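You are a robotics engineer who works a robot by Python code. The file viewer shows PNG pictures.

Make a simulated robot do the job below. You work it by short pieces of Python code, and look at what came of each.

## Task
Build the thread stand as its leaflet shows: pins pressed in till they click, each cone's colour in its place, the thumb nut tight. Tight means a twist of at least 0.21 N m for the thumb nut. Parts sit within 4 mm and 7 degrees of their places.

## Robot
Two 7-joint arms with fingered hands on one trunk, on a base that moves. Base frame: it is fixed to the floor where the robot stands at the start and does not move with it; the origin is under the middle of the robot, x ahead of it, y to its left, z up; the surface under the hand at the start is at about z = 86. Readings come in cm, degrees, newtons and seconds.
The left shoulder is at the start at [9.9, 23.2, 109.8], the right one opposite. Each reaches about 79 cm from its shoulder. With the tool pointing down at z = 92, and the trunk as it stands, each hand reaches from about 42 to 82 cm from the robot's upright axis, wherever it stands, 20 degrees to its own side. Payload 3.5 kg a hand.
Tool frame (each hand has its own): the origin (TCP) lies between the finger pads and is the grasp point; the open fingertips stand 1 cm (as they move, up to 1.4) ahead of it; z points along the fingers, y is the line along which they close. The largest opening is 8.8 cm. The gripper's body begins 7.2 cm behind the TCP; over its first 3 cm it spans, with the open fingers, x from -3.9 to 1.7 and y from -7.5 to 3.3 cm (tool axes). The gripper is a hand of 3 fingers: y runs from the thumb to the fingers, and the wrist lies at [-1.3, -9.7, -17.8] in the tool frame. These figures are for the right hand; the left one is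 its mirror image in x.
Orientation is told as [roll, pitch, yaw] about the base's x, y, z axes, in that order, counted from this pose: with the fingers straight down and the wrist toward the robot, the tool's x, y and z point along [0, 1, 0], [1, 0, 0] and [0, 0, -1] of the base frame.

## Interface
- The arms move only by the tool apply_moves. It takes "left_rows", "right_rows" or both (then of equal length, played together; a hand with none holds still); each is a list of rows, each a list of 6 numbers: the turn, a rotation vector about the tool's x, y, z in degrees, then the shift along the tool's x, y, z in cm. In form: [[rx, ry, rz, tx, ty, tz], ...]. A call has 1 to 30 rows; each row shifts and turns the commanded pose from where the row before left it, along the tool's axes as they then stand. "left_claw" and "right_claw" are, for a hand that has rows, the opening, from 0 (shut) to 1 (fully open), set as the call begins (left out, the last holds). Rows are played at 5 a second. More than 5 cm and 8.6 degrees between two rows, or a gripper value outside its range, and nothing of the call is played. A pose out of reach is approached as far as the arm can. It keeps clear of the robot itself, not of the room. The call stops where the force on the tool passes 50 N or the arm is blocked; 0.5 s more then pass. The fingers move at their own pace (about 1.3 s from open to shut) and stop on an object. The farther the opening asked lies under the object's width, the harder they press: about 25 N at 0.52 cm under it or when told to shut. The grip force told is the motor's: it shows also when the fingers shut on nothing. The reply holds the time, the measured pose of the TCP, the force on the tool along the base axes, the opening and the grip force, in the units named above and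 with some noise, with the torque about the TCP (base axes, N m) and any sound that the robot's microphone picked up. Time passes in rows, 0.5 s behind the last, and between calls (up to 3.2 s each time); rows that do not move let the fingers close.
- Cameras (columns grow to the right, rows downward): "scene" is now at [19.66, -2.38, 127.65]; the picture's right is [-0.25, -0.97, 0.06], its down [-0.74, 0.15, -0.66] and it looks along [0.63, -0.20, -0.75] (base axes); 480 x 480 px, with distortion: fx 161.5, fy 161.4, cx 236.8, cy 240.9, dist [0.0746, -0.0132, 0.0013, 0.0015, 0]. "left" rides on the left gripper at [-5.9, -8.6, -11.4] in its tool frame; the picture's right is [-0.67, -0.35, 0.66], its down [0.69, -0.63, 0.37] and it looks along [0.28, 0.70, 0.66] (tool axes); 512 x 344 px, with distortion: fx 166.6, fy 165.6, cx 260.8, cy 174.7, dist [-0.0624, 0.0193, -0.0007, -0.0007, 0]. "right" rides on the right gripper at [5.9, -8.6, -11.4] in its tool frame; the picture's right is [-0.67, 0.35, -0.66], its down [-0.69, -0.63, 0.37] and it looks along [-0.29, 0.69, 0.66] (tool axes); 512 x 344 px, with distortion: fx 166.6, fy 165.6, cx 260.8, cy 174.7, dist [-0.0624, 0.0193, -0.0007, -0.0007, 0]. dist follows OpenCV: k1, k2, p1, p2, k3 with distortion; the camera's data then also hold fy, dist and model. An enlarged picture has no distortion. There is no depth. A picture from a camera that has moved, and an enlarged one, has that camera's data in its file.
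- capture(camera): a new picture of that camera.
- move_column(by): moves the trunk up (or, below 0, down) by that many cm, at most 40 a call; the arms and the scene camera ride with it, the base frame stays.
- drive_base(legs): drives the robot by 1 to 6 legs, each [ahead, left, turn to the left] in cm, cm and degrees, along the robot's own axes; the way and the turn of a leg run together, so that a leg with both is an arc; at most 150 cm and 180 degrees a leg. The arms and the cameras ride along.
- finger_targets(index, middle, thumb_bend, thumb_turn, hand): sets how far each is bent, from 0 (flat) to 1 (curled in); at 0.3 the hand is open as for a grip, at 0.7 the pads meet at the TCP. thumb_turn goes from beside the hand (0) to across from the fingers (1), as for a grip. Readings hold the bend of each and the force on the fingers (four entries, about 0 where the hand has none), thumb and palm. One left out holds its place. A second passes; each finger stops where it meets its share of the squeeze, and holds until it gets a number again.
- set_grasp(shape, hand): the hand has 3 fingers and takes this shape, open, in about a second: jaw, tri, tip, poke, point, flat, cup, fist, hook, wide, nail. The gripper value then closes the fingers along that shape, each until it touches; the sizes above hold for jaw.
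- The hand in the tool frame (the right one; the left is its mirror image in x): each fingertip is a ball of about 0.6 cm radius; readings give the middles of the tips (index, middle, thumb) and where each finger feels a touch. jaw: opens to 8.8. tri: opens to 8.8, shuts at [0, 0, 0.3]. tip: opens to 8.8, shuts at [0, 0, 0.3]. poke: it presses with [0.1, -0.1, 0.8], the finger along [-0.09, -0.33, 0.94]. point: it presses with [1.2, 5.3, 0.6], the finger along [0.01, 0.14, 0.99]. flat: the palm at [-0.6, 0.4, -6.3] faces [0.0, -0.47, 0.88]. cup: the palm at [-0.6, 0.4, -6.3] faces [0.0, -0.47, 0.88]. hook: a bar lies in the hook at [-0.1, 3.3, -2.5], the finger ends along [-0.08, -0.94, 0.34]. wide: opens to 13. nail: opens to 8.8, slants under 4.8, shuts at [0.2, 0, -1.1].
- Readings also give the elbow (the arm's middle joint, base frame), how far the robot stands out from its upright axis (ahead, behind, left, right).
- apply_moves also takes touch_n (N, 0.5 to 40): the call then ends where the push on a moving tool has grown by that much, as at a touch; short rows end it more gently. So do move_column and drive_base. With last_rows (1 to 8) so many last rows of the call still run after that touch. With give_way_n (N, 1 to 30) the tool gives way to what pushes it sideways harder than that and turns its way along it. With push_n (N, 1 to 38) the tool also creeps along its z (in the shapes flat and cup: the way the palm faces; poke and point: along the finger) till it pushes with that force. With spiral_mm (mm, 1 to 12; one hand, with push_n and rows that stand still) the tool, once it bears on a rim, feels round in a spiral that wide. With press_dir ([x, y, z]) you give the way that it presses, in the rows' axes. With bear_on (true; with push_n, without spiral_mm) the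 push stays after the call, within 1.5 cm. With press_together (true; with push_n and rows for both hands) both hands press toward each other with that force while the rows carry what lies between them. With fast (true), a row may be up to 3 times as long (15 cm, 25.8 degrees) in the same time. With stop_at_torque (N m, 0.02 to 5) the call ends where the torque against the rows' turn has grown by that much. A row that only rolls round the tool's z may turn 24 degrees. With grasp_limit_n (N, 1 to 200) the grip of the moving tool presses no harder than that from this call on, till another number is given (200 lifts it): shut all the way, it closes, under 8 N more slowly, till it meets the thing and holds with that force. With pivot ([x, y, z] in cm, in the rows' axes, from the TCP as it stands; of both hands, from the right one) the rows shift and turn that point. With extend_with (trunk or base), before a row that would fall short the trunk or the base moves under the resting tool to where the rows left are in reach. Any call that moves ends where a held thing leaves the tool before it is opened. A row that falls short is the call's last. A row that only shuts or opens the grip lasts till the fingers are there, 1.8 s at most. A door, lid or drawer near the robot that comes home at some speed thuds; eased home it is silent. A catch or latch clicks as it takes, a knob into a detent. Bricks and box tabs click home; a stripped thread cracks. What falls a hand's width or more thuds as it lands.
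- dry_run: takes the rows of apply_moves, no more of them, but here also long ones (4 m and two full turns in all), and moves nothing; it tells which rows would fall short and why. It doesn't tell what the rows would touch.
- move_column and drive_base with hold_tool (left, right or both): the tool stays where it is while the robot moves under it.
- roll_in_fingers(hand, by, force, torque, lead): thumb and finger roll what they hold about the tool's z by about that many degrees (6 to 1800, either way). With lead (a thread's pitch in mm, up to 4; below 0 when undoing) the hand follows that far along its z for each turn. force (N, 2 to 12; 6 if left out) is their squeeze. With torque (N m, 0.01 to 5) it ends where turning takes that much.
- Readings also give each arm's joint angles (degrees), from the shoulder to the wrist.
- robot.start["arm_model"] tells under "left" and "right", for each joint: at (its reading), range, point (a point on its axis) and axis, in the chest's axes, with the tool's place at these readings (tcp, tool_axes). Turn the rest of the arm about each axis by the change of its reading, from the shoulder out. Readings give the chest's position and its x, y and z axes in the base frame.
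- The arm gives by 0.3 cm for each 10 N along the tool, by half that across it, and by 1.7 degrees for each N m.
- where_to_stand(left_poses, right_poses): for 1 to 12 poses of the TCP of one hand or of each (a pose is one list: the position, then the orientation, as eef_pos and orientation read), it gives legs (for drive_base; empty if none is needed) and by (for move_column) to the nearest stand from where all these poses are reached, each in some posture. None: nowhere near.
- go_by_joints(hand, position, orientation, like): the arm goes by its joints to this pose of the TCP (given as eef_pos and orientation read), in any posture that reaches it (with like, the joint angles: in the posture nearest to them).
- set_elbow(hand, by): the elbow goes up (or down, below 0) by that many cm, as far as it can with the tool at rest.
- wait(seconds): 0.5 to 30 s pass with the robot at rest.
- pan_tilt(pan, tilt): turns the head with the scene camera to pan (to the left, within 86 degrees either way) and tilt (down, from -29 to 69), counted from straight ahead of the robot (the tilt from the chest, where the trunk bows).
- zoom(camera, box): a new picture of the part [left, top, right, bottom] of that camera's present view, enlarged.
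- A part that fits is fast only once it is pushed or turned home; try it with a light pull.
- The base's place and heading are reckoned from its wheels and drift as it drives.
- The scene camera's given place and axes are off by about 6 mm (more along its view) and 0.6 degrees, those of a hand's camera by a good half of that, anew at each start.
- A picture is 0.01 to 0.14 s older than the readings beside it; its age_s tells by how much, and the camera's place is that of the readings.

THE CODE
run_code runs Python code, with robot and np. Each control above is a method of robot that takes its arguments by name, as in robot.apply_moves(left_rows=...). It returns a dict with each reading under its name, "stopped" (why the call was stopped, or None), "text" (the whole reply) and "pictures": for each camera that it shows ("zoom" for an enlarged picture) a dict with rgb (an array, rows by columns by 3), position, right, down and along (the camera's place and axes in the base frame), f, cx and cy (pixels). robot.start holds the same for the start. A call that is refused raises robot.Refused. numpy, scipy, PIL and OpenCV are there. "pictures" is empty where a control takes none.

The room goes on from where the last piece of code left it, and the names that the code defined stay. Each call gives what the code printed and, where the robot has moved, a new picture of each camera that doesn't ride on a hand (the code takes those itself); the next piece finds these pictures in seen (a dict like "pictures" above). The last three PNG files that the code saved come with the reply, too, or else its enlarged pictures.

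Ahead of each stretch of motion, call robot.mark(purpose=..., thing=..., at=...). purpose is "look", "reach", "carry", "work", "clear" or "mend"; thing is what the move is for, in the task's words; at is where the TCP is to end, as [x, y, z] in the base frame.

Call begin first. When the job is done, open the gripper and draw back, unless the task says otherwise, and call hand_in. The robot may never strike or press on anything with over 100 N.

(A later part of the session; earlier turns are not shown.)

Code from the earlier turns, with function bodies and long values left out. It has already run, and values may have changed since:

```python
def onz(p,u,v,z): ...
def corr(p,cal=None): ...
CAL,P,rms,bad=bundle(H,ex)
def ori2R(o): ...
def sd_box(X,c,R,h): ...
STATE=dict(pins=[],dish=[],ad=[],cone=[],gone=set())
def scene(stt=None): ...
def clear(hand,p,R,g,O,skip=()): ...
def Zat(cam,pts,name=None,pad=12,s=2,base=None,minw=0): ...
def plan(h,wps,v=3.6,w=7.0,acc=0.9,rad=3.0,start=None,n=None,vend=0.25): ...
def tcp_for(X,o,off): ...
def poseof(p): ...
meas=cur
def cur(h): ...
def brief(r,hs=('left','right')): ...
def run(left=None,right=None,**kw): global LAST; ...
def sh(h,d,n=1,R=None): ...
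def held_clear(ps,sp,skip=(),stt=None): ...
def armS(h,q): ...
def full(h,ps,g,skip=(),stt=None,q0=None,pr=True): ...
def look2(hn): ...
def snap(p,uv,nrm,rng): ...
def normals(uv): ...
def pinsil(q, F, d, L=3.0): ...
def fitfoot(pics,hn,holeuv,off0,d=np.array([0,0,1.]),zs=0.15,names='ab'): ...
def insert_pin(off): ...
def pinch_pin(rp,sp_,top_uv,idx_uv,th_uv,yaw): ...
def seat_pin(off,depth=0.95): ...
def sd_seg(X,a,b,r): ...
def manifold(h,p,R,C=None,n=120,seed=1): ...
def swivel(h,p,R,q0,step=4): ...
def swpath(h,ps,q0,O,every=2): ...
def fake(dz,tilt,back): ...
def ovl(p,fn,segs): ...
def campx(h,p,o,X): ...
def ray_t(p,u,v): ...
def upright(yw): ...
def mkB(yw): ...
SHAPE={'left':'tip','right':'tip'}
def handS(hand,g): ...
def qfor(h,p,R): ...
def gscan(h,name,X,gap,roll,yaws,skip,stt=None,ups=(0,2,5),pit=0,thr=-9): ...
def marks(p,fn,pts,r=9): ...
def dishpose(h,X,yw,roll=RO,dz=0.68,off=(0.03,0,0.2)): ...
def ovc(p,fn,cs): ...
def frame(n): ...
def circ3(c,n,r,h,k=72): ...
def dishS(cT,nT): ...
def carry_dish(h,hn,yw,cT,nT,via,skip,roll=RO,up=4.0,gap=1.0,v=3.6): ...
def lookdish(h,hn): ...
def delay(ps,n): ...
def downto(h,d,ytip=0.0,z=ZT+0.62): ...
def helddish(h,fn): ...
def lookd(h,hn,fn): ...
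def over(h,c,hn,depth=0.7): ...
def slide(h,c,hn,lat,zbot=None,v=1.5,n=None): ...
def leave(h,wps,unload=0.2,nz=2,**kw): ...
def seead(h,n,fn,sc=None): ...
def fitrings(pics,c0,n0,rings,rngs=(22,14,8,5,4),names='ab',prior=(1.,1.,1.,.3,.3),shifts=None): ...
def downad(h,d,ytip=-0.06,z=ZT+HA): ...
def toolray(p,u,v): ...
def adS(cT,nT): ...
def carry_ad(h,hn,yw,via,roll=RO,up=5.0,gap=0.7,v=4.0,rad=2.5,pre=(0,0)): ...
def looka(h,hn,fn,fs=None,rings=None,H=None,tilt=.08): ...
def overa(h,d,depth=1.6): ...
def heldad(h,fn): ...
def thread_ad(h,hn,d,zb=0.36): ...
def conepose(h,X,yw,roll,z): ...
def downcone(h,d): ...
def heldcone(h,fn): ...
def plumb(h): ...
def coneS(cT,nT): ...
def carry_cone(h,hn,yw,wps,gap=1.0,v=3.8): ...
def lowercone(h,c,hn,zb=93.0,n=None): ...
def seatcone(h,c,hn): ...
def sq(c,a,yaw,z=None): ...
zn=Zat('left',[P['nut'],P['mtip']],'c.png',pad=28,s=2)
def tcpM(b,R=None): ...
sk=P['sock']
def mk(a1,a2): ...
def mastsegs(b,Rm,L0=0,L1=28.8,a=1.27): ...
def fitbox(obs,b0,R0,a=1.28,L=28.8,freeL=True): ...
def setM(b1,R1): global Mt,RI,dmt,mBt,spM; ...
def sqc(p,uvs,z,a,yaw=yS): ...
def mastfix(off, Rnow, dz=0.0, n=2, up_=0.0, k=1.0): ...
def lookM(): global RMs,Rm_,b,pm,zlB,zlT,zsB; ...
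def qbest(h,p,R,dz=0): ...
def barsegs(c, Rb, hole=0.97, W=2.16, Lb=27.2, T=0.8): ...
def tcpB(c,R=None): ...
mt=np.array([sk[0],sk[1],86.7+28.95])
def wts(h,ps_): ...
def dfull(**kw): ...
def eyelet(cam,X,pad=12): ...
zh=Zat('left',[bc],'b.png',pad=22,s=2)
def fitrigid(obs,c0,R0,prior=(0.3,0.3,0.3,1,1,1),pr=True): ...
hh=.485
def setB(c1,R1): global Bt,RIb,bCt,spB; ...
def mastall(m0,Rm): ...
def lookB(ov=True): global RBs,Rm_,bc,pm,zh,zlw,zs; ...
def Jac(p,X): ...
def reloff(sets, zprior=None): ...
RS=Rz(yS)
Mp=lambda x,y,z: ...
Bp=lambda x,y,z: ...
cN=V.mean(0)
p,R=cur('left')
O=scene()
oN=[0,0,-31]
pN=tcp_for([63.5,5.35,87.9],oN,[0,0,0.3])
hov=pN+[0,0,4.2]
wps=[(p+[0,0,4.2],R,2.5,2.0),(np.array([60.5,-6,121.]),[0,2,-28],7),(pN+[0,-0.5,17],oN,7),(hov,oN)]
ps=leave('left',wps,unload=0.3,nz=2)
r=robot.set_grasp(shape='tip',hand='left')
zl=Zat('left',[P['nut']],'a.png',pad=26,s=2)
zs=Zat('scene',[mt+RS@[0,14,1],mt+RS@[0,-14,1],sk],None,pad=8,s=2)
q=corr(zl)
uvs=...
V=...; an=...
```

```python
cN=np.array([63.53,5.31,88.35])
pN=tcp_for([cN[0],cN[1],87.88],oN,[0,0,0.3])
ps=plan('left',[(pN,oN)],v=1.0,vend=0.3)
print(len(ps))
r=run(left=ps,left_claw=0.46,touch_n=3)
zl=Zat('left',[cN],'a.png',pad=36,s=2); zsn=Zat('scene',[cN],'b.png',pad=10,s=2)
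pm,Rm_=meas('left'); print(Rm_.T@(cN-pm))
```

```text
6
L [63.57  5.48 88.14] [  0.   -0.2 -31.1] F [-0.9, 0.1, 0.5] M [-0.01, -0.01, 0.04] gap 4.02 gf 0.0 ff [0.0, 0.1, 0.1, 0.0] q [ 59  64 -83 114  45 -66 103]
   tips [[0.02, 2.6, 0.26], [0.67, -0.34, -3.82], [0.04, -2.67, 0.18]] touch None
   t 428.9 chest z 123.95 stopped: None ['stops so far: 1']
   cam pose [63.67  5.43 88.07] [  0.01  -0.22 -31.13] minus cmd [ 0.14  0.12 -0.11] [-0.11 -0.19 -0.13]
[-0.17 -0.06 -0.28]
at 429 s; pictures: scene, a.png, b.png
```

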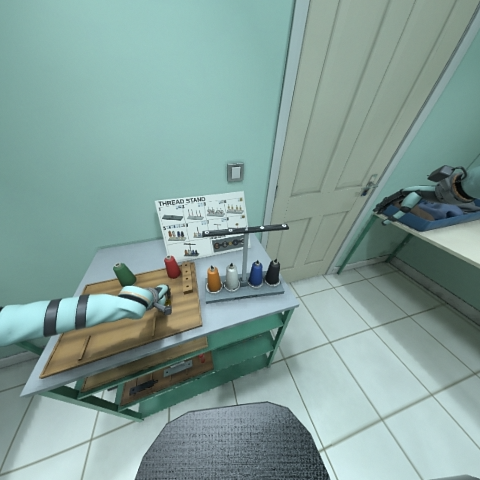

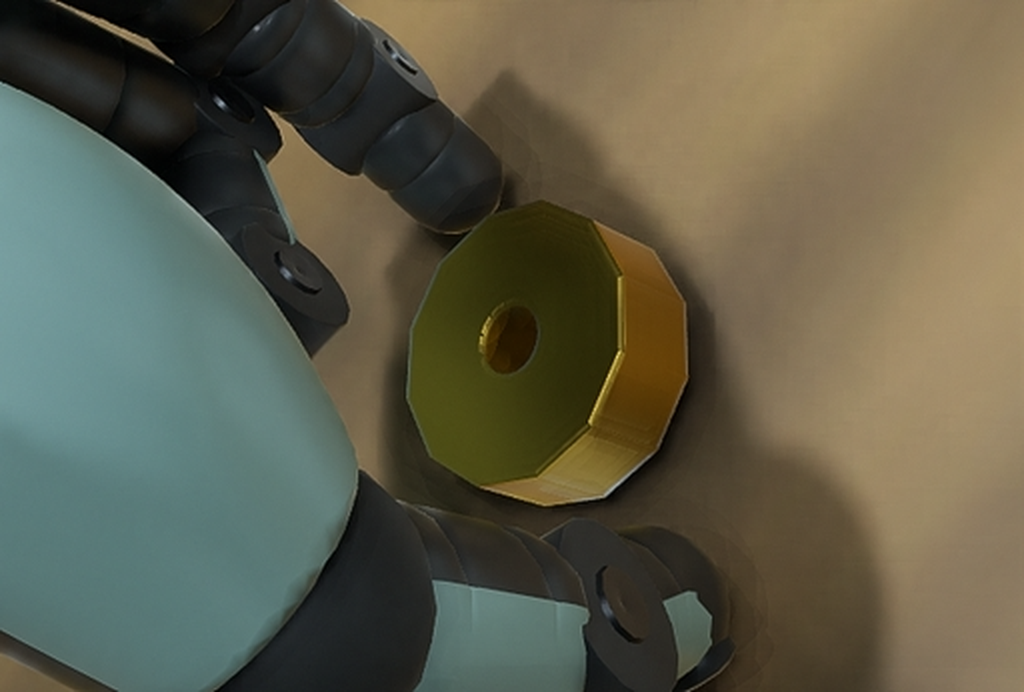

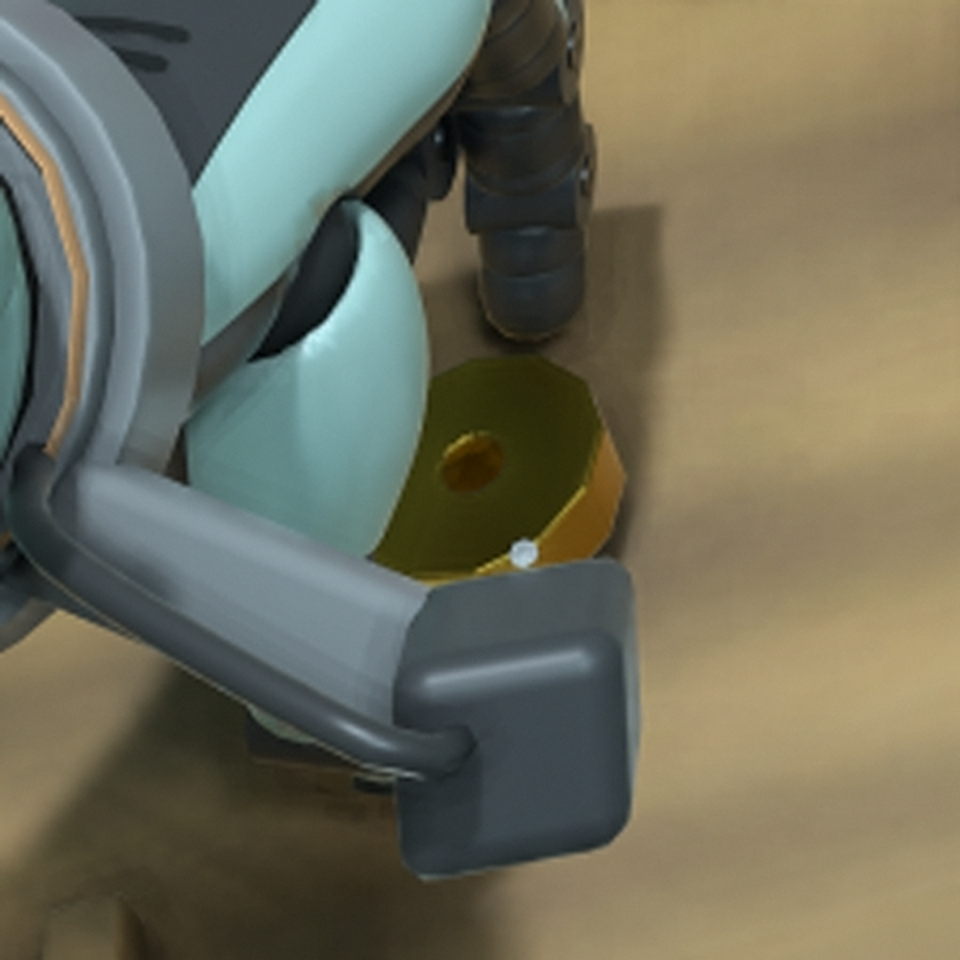

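```python
def nutfit(z,uvs,c0,R0,low=()):
    # vertices in picture order (clockwise seen from above), first one nearest to its model angle
    q=corr(z); V=np.array([onz(q,u,v,c0[2]) for u,v in uvs]); c=V.mean(0) if len(uvs)==12 else c0
    a0=np.arctan2(*(R0.T@(V[0]-c))[1::-1]); ob=[]
    for k,(u,v) in enumerate(uvs):
        if u is None: continue
        a=a0-np.radians(30*k); ob.append((z,(1.385*np.cos(a),1.385*np.sin(a),0),u,v))
    for k,u,v in low:
        a=a0-np.radians(30*k); ob.append((z,(1.385*np.cos(a),1.385*np.sin(a),-1.02),u,v))
    return fitrigid(ob,c0,R0,prior=(1,1,1,3,3,3))
c1,R1=nutfit(zl,[(540,199),(594,221),(623,277),(622,352),(590,427),(536,477),(477,486),(429,456),(406,396),(412,326),(442,261),(488,214)],cN,np.eye(3),low=[(2,686,304),(3,688,377),(4,659,449),(5,606,498),(6,547,506)])
pz,Rz_=poseof(zl); t=Rz_.T@(c1-pz); print(c1,R1[:,2],'in tool',t)
```

```text
res [ 0.02  0.   -0.02 -0.01 -0.01 -0.01  0.    0.    0.    0.01 -0.   -0.   -0.   -0.    0.01 -0.01  0.01  0.   -0.01  0.   -0.02  0.   -0.01  0.01
  0.01  0.    0.01  0.01 -0.    0.01 -0.   -0.01 -0.   -0.01]
[63.54  5.3  88.38] [0.   0.01 1.  ] in tool [-0.18 -0.05 -0.31]
at 429 s; pictures: none, as the robot has not moved
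```

```python
r=run(left=[[0,0,0,-0.13,-0.03,0]]+[[0]*6]*4,left_claw=0.0,grasp_limit_n=9)
zl=Zat('left',[cN],'a.png',pad=36,s=2)
```

```text
L [63.43  5.27 88.13] [  0.1  -0.3 -31.1] F [-0.01, -0.13, 0.17] M [-0.01, 0.01, 0.03] gap 2.47 gf 8.6 ff [6.2, 0.0, 6.2, 0.0] q [ 59  64 -83 114  45 -67 104]
   tips [[-0.04, 1.84, 0.33], [0.68, -0.35, -4.16], [0.03, -1.61, 0.2]] touch [[0.03, 1.5, 0.31], None, [-0.17, -1.1, 0.27]]
   t 430.4 chest z 123.95 stopped: None ['stops so far: 1']
   cam pose [63.56  5.45 88.09] [  0.02  -0.11 -31.13] minus cmd [ 0.12  0.24 -0.09] [-0.04 -0.11 -0.13]
at 430 s; pictures: scene, a.png
```

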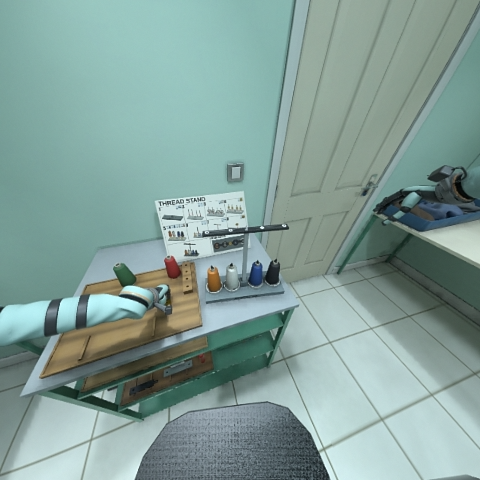

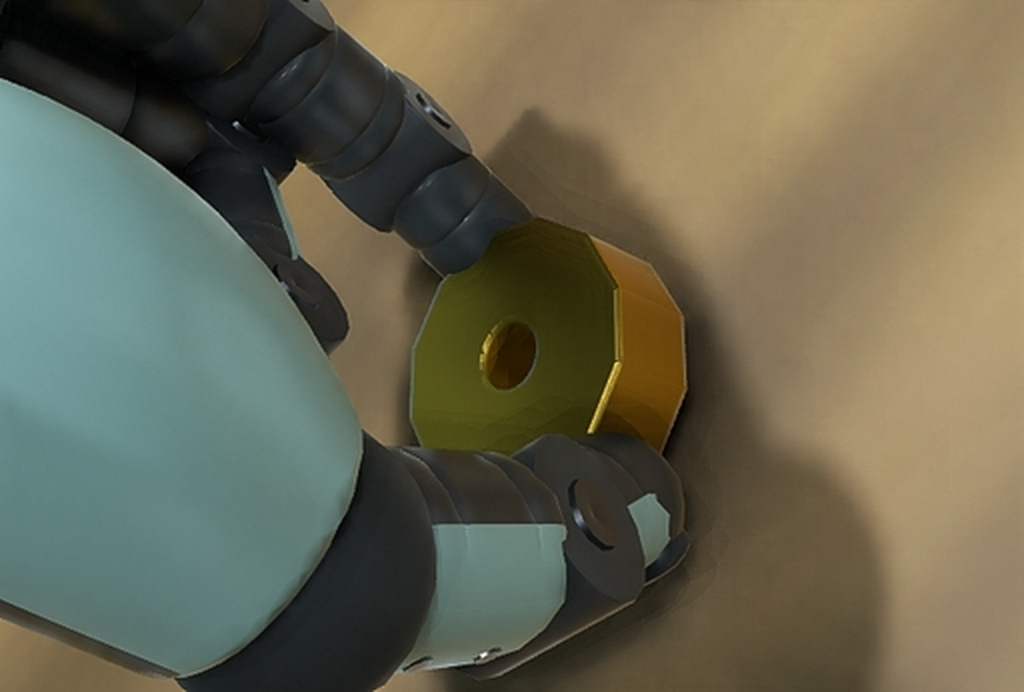

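```python
c1,R1=nutfit(zl,[(535,217),(588,234),(618,289),(620,362),(593,434),(None,None),(None,None),(None,None),(411,421),(413,349),(442,280)],cN,np.eye(3),low=[(2,684,317),(3,687,389)]) if False else (None,None)
def nutfit2(z,vs,c0,R0,low=(),hole=None,pr=True):
    q=corr(z); k0,u0,v0=vs[0]; X=onz(q,u0,v0,c0[2]); a0=np.arctan2(*(R0.T@(X-c0))[1::-1])+np.radians(30*k0); ob=[]
    for L,zz in ((vs,0),(low,-1.02)):
        for k,u,v in L:
            a=a0-np.radians(30*k); ob.append((z,(1.385*np.cos(a),1.385*np.sin(a),zz),u,v))
    if hole: ob.append((z,(0,0,0),*hole))
    return fitrigid(ob,c0,R0,prior=(1,1,1,3,3,3),pr=pr)
c1,R1=nutfit2(zl,[(0,535,217),(1,588,234),(2,618,289),(3,620,362),(4,593,434),(8,411,421),(9,413,349),(10,442,280)],cN,np.eye(3),low=[(1,651,264),(2,684,317),(3,687,389)],hole=(508,355))
pz,Rz_=poseof(zl); nCt=Rz_.T@(c1-pz); nAt=Rz_.T@R1[:,2]; print(c1,R1[:,2],'in tool',nCt,nAt)
STATE['gone'].add('nut')
oT=[0,0,-24]; RT=ori2R(oT)
tipz=mt[2]+2.15
pT=np.array([sk[0],sk[1],tipz+1.39+0.6])-RT@nCt; print(pT)
p,R=cur('left')
ps=plan('left',[(p+[0,0,5],R,3,2.0),(np.array([62.5,3,118.]),[0,0,-29],8),(np.array([58,-13,123.]),[0,0,-25],6),(pT+[0,0,2.6],oT,2.2),(pT,oT)])
spN=np.array([np.r_[nCt+[0,0,0.6],1.5]])
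full('left',ps,2.8); print([h[0] for h in held_clear(ps,spN,skip=('tray',))]); print(dfull(left=ps))
for yw in (-5,-60,-90,-110): print(yw,dfull(left=[ps[0],ps[10],ps[15],ps[-1],(pT-[0,0,2],ori2R([0,0,yw]))]))
```

```text
res [ 0.02  0.   -0.01  0.01  0.   -0.02  0.   -0.   -0.02  0.03 -0.   -0.03  0.   -0.   -0.02  0.04  0.01  0.01 -0.   -0.01  0.01 -0.01  0.02 -0.  ]
[63.61  5.42 88.29] [0.02 0.01 1.  ] in tool [ 0.01  0.06 -0.2 ] [ 0.02  0.01 -1.  ]
[ 53.78 -23.26 119.59]
left rows 21 hand ((1.2, 'mast@', 0), 21) arm ((10.7, 'tray'), 0) joint margin (18, 4, 7) ikerr 0.0 end q [ 113   24  -80   77  106 -102  116]
[4.8, 4.8, 5.0, 5.7, 6.9, 9.2, 11.4, 12.9, 15.0, 13.4, 11.6, 9.4, 6.8, 4.4, 3.5, 4.0, 4.2, 3.9, 2.7, 1.9, 0.6, -0.1]
every row is in reach
-5 every row is in reach
-60 every row is in reach
-90 every row is in reach
-110 every row is in reach
at 430 s; pictures: scene
```

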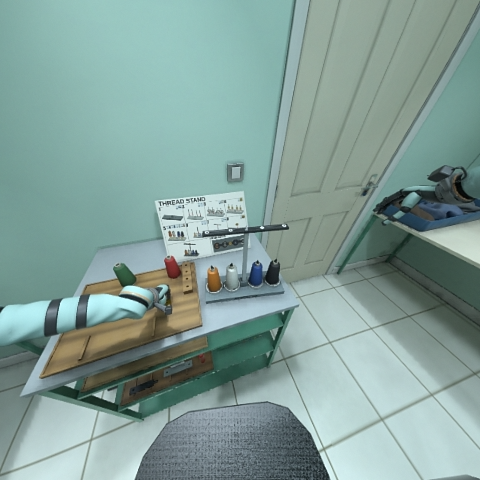

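```python
zsT0=Zat('scene',[mt+[0,0,1.3]],None,pad=10,s=2); ovl(zsT0,'a.png',barsegs(mt+[0,0,.78],RS,Lb=26.9,T=.75)+mastall(mt,RS))
robot.mark(purpose='carry',thing='thumb nut',at=[float(x) for x in pT-[0,0,0.7]])
r=run(left=ps)
def nutsegs(c,n,a0=0):
    n=np.array(n)/np.linalg.norm(n); e1=np.cross([0,1,0],n); e1/=np.linalg.norm(e1); e2=np.cross(n,e1); S=[]
    for r_,h in ((1.385,0),(1.385,-1.02),(0.33,0)):
        c_=[c+r_*(np.cos(t)*e1+np.sin(t)*e2)+n*h for t in np.linspace(0,2*np.pi,13)+np.radians(a0)]; S+=[(c_[i],c_[i+1]) for i in range(12)]
    return S
def lookN(ov=True):
    global pm,Rm_,nc,nn,zh,zs
    pm,Rm_=meas('left'); nc=pm+Rm_@nCt; nn=Rm_@nAt; print('nut',nc,nc-mt,nn)
    zh=Zat('left',[nc,mt+[0,0,0.3]],None,pad=24,s=2); zs=Zat('scene',[nc,mt+[0,0,0.3]],None,pad=10,s=2)
    S=barsegs(mt+[0,0,.78],RS,Lb=26.9,T=.75)+mastall(mt,RS)[-12:]+nutsegs(nc,nn,21) if ov else []
    ovl(zh,'b.png',S); ovl(zs,'c.png',S)
lookN(False)
```

```text
L [ 53.96 -23.24 119.59] [ -0.1  -0.1 -24. ] F [-0.2, 0.1, -0.3] M [0.0, -0.01, -0.01] gap 2.41 gf 9.1 ff [7.3, 0.0, 7.3, 0.0] q [ 114   24  -81   78  107 -101  116]
   tips [[-0.04, 1.84, 0.33], [0.71, -0.24, -4.92], [0.03, -1.61, 0.2]] touch [[0.0, 1.52, 0.26], None, [0.06, -1.09, 0.23]]
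   t 435.0 chest z 124.11 stopped: None ['stops so far: 1']
   cam pose [ 53.89 -23.11 119.46] [ -0.04   0.04 -23.94] minus cmd [ 0.11  0.15 -0.13] [-0.02  0.05  0.06]
nut [ 53.95 -23.13 119.66] [0.11 0.15 4.01] [0.02 0.01 1.  ]
at 435 s; pictures: scene, a.png, b.png, c.png
```

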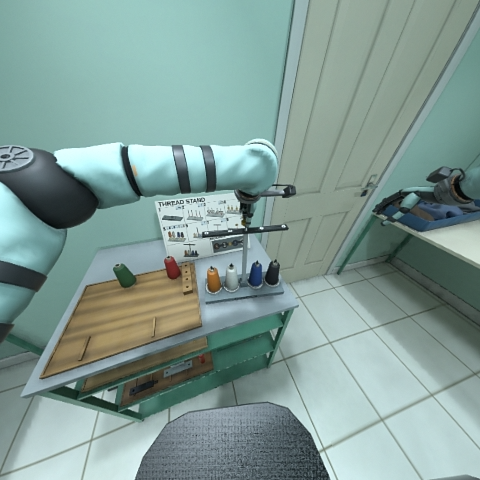

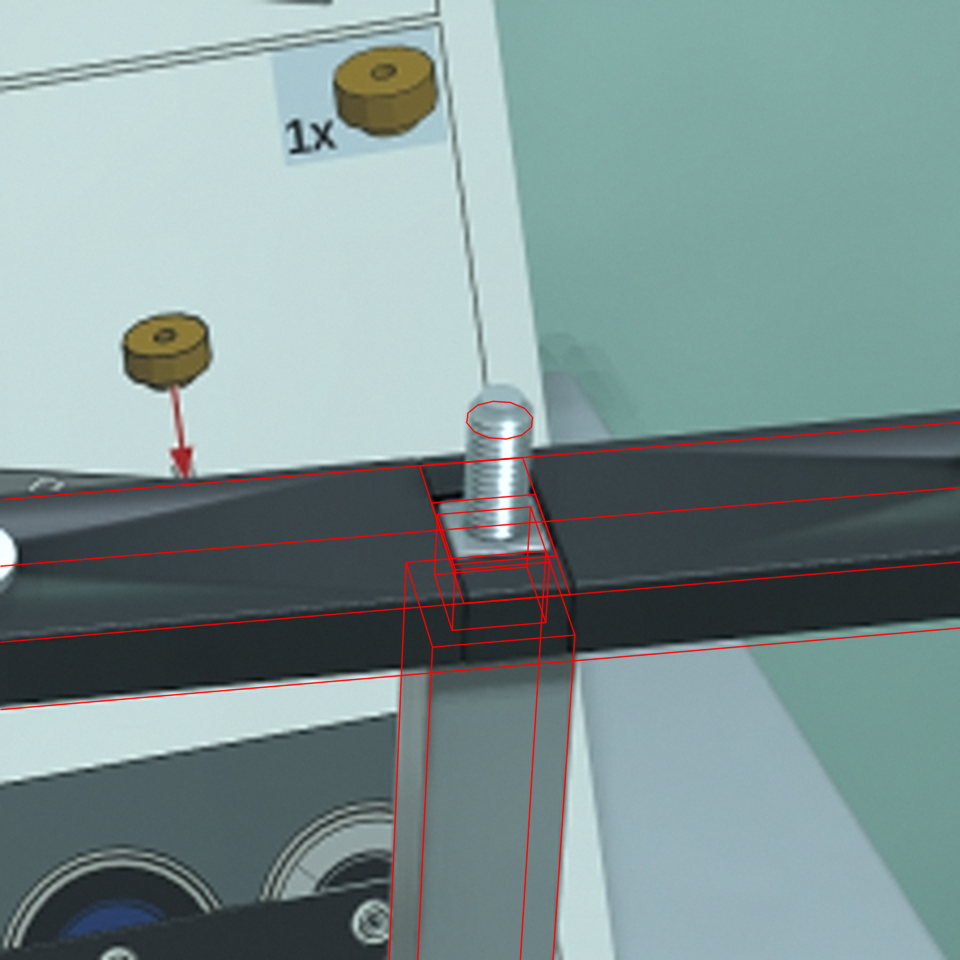

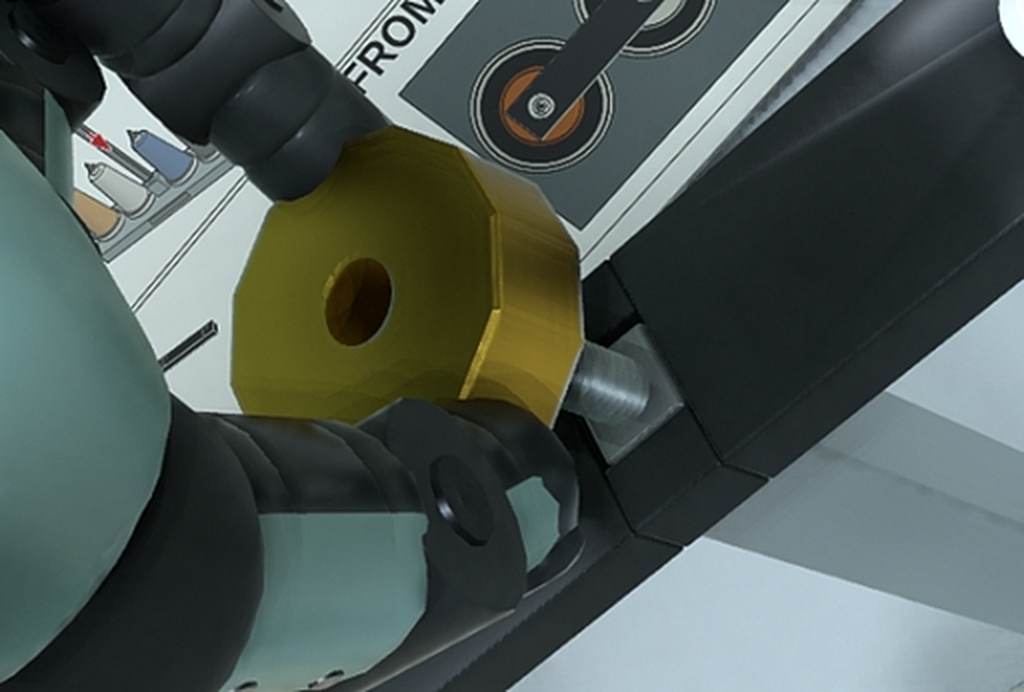

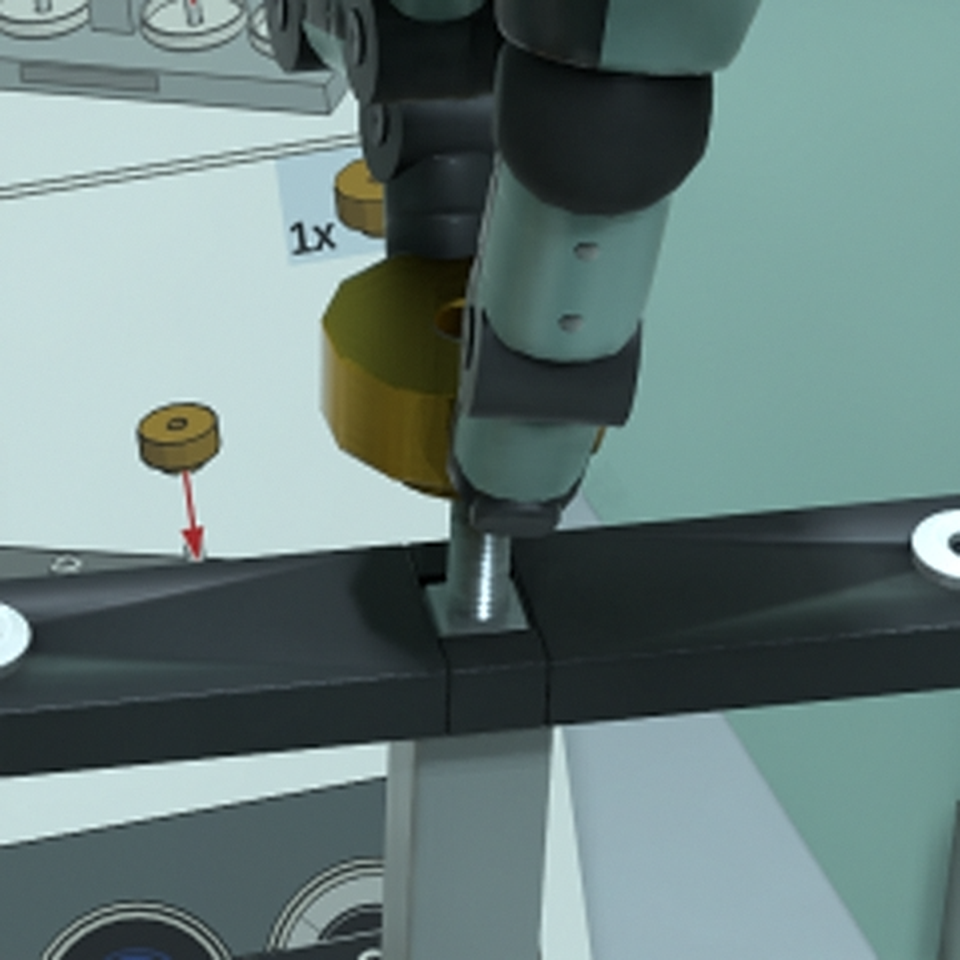

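```python
c1,R1=nutfit2(zh,[(0,391,125),(1,461,150),(2,497,215),(3,497,308),(4,464,398),(8,231,384),(9,233,296),(10,270,207)],nc,np.eye(3),low=[(1,538,186),(2,578,251),(3,584,340)],hole=(357,301))
pz,Rz_=poseof(zh); print(c1,R1[:,2],'in tool',Rz_.T@(c1-pz),Rz_.T@R1[:,2])
bt0=mt+[0,0,.78]
cB,RB1=fitrigid([(zh,(-1.08,-hh,0),723,463),(zh,(-1.08,hh,0),634,533),(zh,(-1.08,-hh,-.75),769,479),(zh,(-1.08,hh,-.75),683,548),(zh,(1.08,-hh,0),610,259),(zh,(-hh,-hh,0),684,404),(zh,(-hh,hh,0),606,468)],bt0,RS,prior=(.3,.3,.1,.1,.1,.1))
print(cB,RB1[:,2],'nut-bar',c1-cB)
ovl(zs,'a.png',barsegs(bt0,RS,Lb=26.9,T=.75)+nutsegs(c1,R1[:,2],21))
ovl(zh,'b.png',barsegs(cB,RB1,Lb=26.9,T=.75)+nutsegs(c1,R1[:,2],21))
```

```text
res [ 0.02  0.01 -0.03 -0.02 -0.   -0.02  0.02 -0.01 -0.01  0.03  0.   -0.02  0.01 -0.02 -0.01  0.03 -0.01  0.01  0.   -0.   -0.    0.01  0.01 -0.01]
[ 54.06 -23.07 119.55] [ 0.02 -0.01  1.  ] in tool [ 0.11  0.14 -0.09] [-0.    0.02 -1.  ]
res [-0.02  0.   -0.   -0.01 -0.    0.01  0.01 -0.01 -0.   -0.    0.03 -0.01 -0.02  0.03]
[ 53.81 -23.18 116.42] [0. 0. 1.] nut-bar [0.25 0.11 3.13]
at 435 s; pictures: a.png, b.png
```

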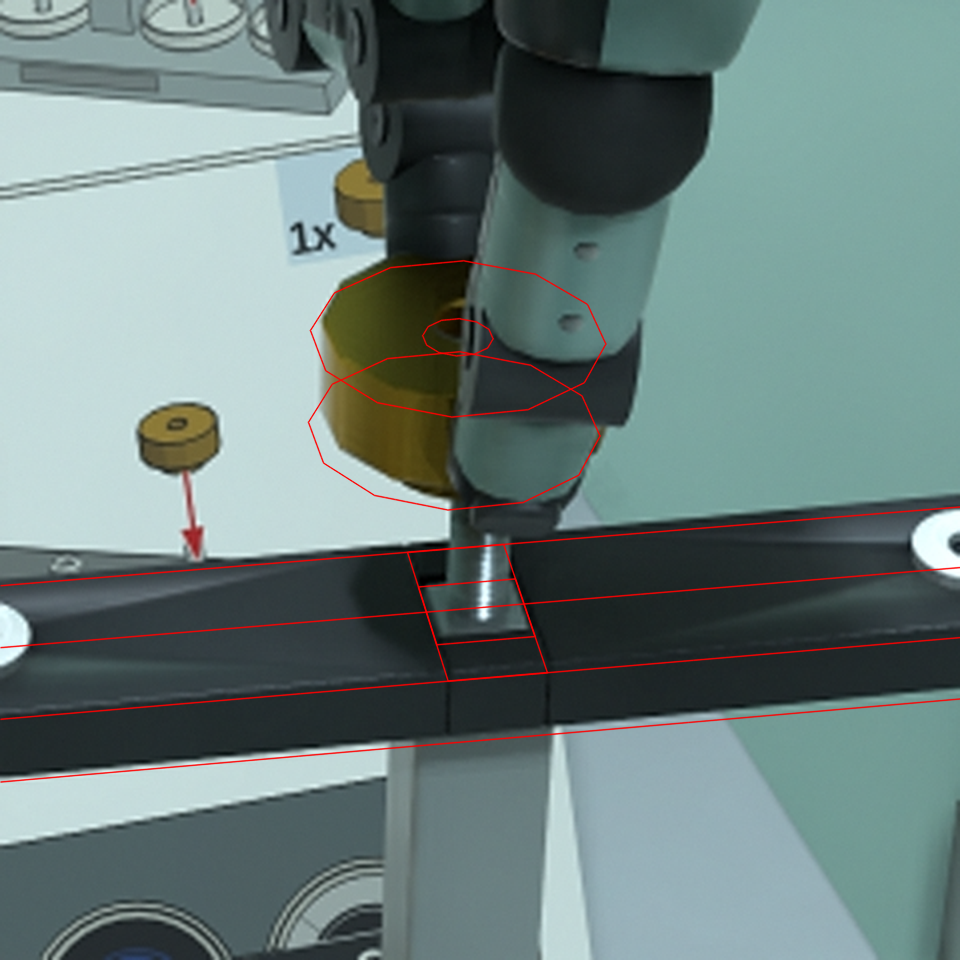

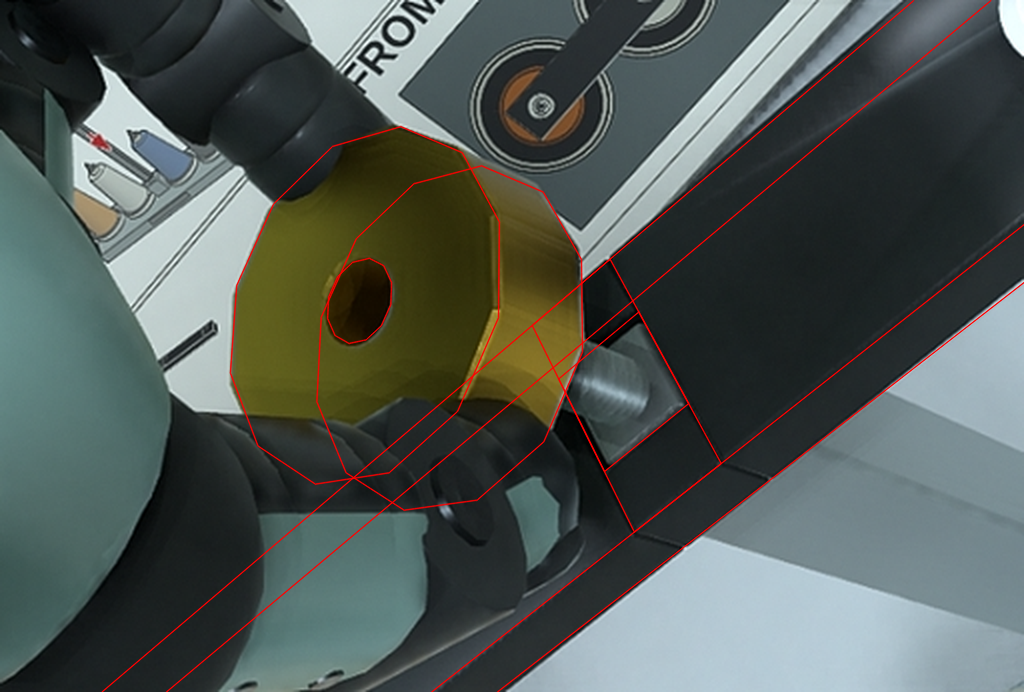

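```python
un=Jac(zs,c1)[0]; 
d=reloff([(zh,[(c1,*Jac(zh,c1)[0])],[(cB,*Jac(zh,cB)[0])]),
          (zs,[(c1,un[0]+10,un[1]-17)],[(cB+RS@[-1.08,hh,0],447,669),(cB+RS@[-1.08,-hh,0],548,661),(cB+RS@[-hh,hh,0],442,636),(cB+RS@[-hh,-hh,0],533,629)])],zprior=(0,0.05))
o=c1+d-cB; print(d,'nut top minus bar top',o)
# thread's base in the bar's hole
q=corr(zh); print('tenon centre rel. hole',RS.T@(np.mean([onz(q,u,v,cB[2]-0.09) for u,v in [(640,323),(607,464)]],0)-cB))
```

```text
res [ 0.  0. -0. -0.  0.] cond [1.4  1.32 0.46]
[-0.03 -0.01  0.03] nut top minus bar top [0.23 0.11 3.16]
tenon centre rel. hole [ 0.02  0.03 -0.09]
at 435 s; pictures: none, as the robot has not moved
```

```python
nCt=Rz_.T@(c1+d*0.5-pz); nAt=Rz_.T@R1[:,2]; zhPrev=zh; cNprev=c1; R1prev=R1
r=run(left=sh('left',[-0.19,-0.07,-0.2],1)+[[0]*6])
lookN(False)
```

```text
L [ 53.83 -23.33 119.5 ] [ -0.1  -0.1 -24. ] F [-0.5, 0.3, -0.5] M [0.01, 0.01, -0.04] gap 2.41 gf 9.2 ff [7.4, 0.1, 7.3, 0.0] q [ 114   24  -81   78  107 -101  116]
   tips [[-0.04, 1.84, 0.33], [0.71, -0.24, -4.92], [0.03, -1.61, 0.2]] touch [[-0.01, 1.51, 0.31], None, [-0.01, -1.04, 0.16]]
   t 435.8 chest z 124.11 stopped: None ['stops so far: 1']
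   cam pose [ 53.72 -23.14 119.28] [  0.01   0.06 -23.86] minus cmd [ 0.13  0.19 -0.11] [0.03 0.05 0.14]
nut [ 53.88 -23.1  119.39] [0.04 0.18 3.74] [ 0.02 -0.01  1.  ]
at 436 s; pictures: scene, b.png, c.png
```

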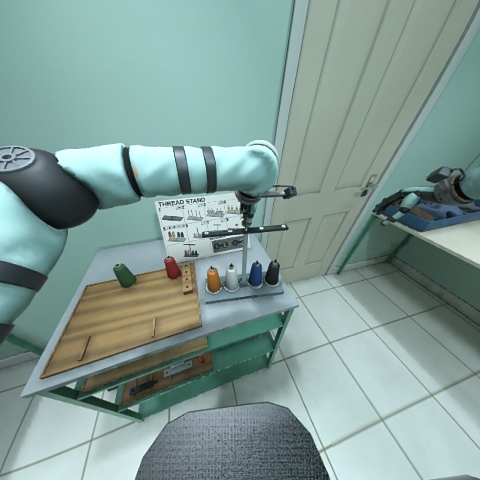

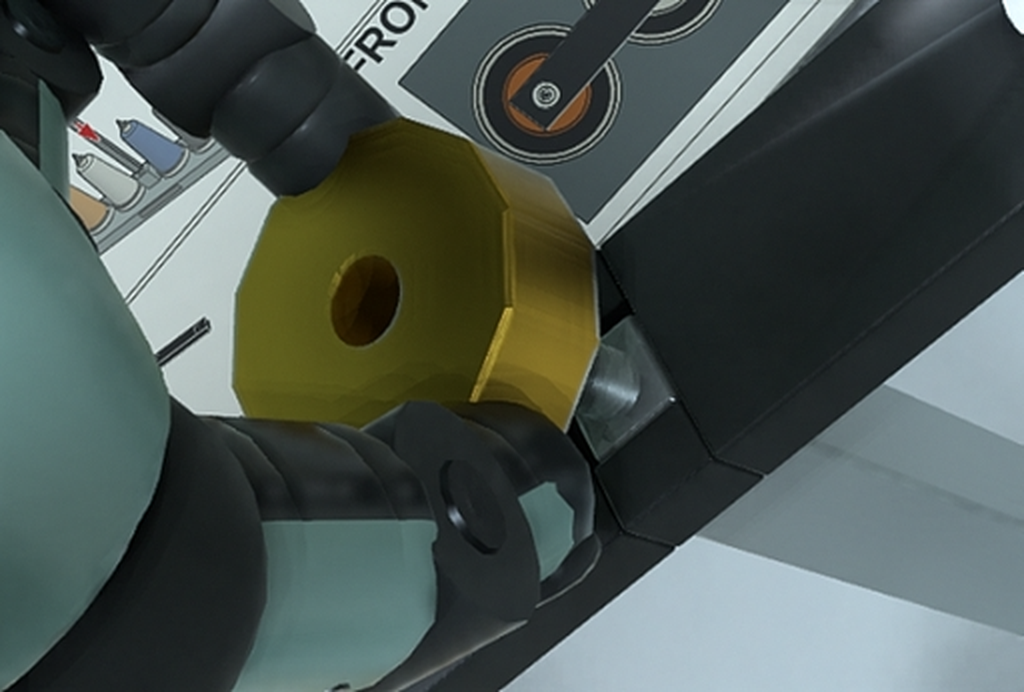

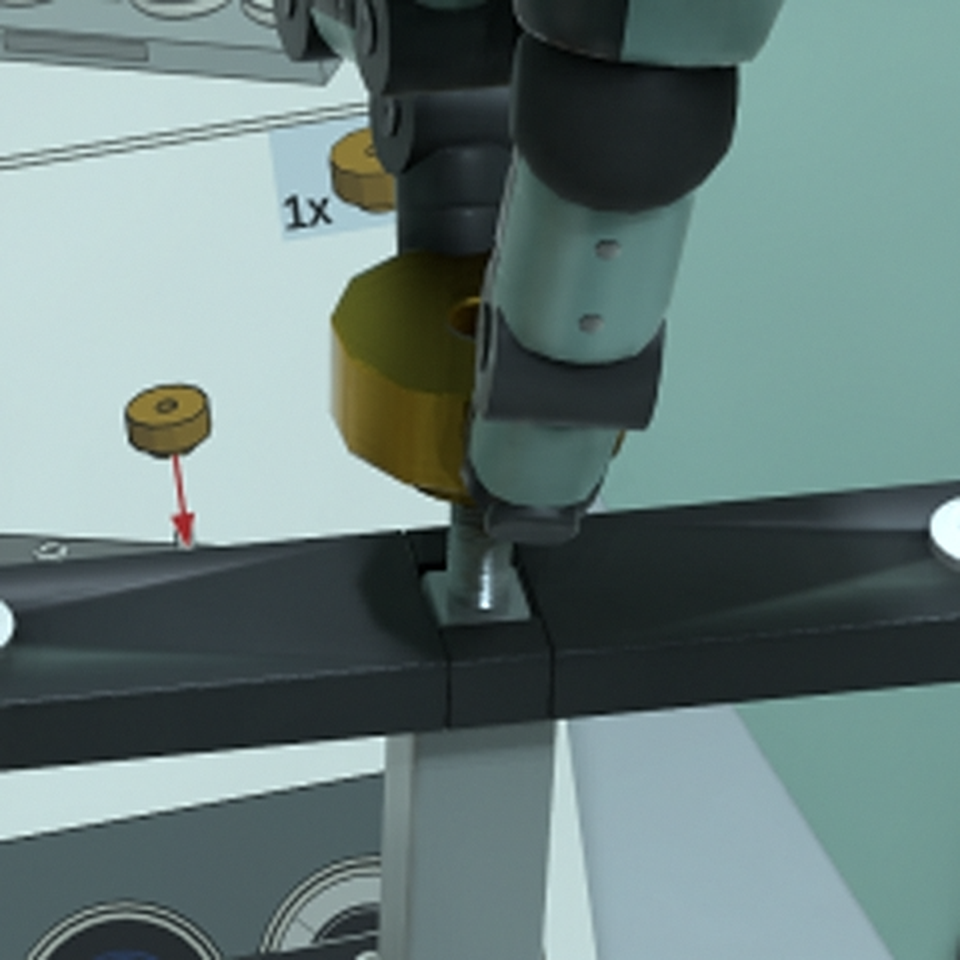

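```python
c1,R1=nutfit2(zh,[(0,400,117),(1,472,141),(2,509,209),(3,511,306),(4,476,400),(8,233,386),(9,235,295),(10,274,202)],nc,np.eye(3),low=[(1,551,180),(2,594,246),(3,600,340)],hole=(365,301))
cB,RB1=fitrigid([(zh,(-1.08,-hh,0),715,458),(zh,(-1.08,hh,0),623,531),(zh,(-1.08,-hh,-.75),764,476),(zh,(-1.08,hh,-.75),675,546),(zh,(1.08,-hh,0),599,247),(zh,(-hh,-hh,0),676,399),(zh,(-hh,hh,0),597,465)],bt0,RS,prior=(.3,.3,.1,.1,.1,.1))
print(c1-cB,R1[:,2])
# scene: the nut's hole centre from its left edge and its mid height
un=Jac(zs,c1)[0]; hw=np.linalg.norm(Jac(zs,c1)[1],2)*0.345
d=reloff([(zh,[(c1,*Jac(zh,c1)[0])],[(cB,*Jac(zh,cB)[0])]),
          (zs,[(c1,449+hw*0.97,318)],[(cB+RS@[-1.08,hh,0],448,660),(cB+RS@[-1.08,-hh,0],553,652),(cB+RS@[-hh,hh,0],441,626),(cB+RS@[-hh,-hh,0],537,619)])],zprior=(0,0.05))
o=c1+d-cB; print(d,'nut top minus bar top',o,hw)
```

```text
res [ 0.01  0.01 -0.03 -0.01  0.   -0.01  0.02 -0.01 -0.01  0.03  0.   -0.02  0.01 -0.02 -0.02  0.04  0.    0.    0.    0.    0.    0.01  0.01 -0.02]
res [-0.02  0.01  0.   -0.01 -0.    0.    0.01 -0.01  0.01  0.    0.03 -0.02 -0.03  0.02]
[0.08 0.06 2.96] [ 0.01 -0.01  1.  ]
res [ 0. -0. -0. -0.  0.] cond [1.4  1.33 0.46]
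[-0.06 -0.01  0.08] nut top minus bar top [0.03 0.05 3.04] 38.41946225660984
at 436 s; pictures: none, as the robot has not moved
```

```python
r=run(left=sh('left',[-0.02,-0.03,-0.1],1)+sh('left',[0,0,-0.7],7),touch_n=1.5)
lookN(False)
```

```text
L [ 53.68 -23.31 118.62] [ -0.1   0.  -24. ] F [-0.3, -0.1, -0.1] M [0.01, 0.01, -0.01] gap 2.41 gf 9.0 ff [7.3, 0.0, 7.2, 0.0] q [ 113   24  -82   78  106 -100  117]
   tips [[-0.04, 1.84, 0.33], [0.71, -0.24, -4.92], [0.03, -1.61, 0.2]] touch [[0.03, 1.57, 0.32], None, [0.04, -1.08, 0.18]]
   t 437.5 chest z 124.11 stopped: None ['stops so far: 1']
   cam pose [ 53.63 -23.27 118.55] [  0.06   0.16 -23.98] minus cmd [ 0.06  0.09 -0.04] [0.12 0.12 0.02]
nut [ 53.79 -23.23 118.66] [-0.05  0.05  3.01] [ 0.02 -0.01  1.  ]
at 438 s; pictures: scene, b.png, c.png
```

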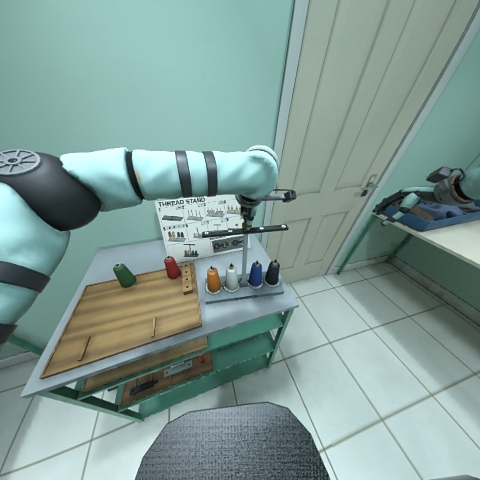

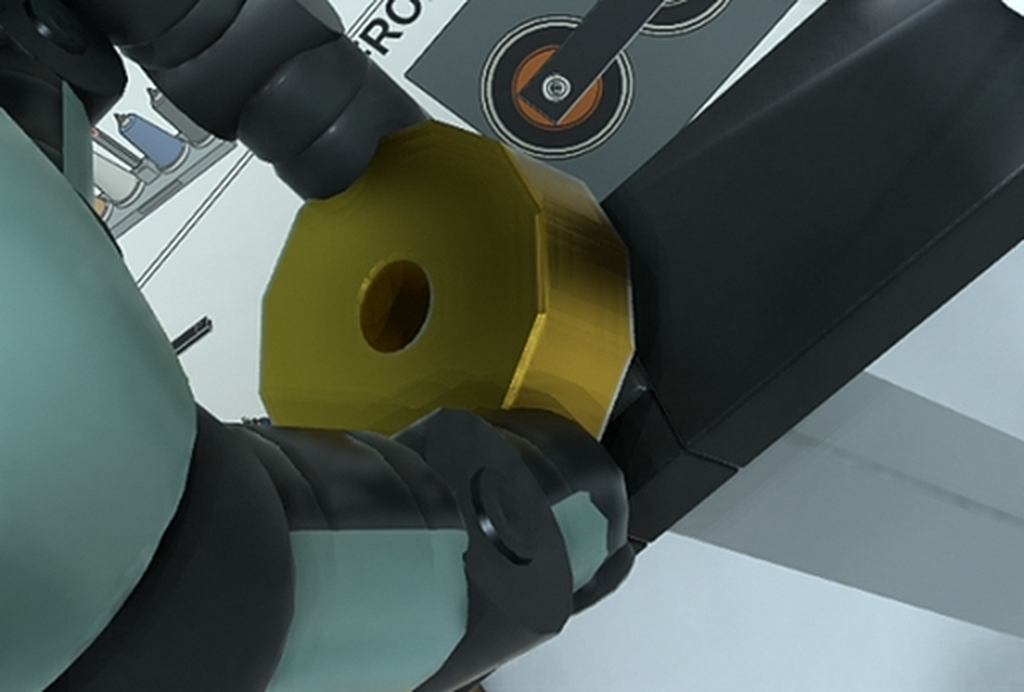

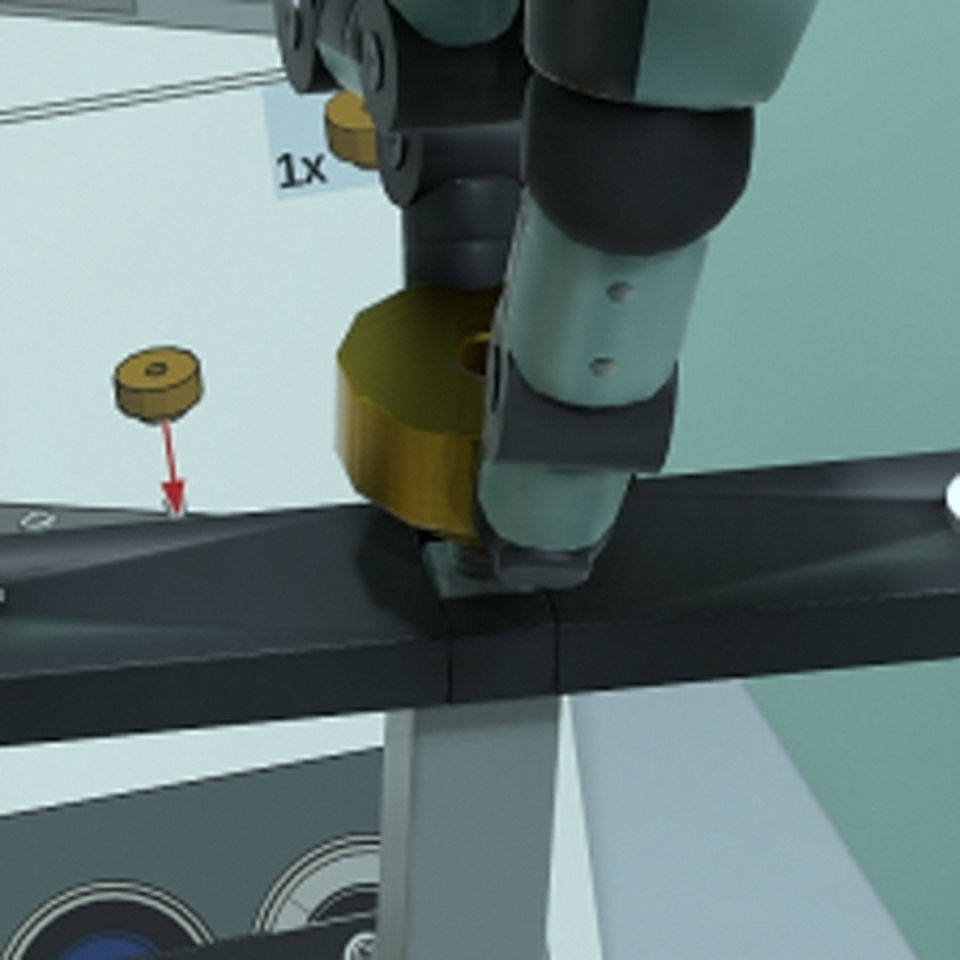

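```python
r=run(left=sh('left',[0,0,-0.8],8),touch_n=1.5)
lookN(False)
```

```text
L [ 53.66 -23.36 118.3 ] [ -0.1  -0.1 -24. ] F [-0.1, 0.9, -0.4] M [0.01, -0.01, 0.0] gap 2.41 gf 8.9 ff [7.3, 0.0, 7.1, 0.0] q [ 113   24  -82   79  106 -100  117]
   tips [[-0.04, 1.84, 0.33], [0.71, -0.24, -4.92], [0.07, -1.6, 0.25]] touch [[-0.02, 1.4, 0.4], None, [-0.03, -1.14, 0.22]]
   t 438.9 chest z 124.11 stopped: stopped in row 4 (left hand): the force on the tool changed by as much as was asked; the commanded pose now lies on the row's line, as far along as the tool got ['stops so far: 1', "stopped in row 4 (left hand): the force on the tool changed by as much as was asked; the commanded pose now lies on the row's line, as far along as the tool got"]
   cam pose [ 53.7  -23.3  118.25] [  0.17   0.03 -23.99] minus cmd [0.13 0.06 0.46] [ 0.17 -0.04  0.01]
nut [ 53.86 -23.26 118.36] [0.02 0.02 2.71] [ 0.01 -0.01  1.  ]
at 439 s; pictures: scene, b.png, c.png
```

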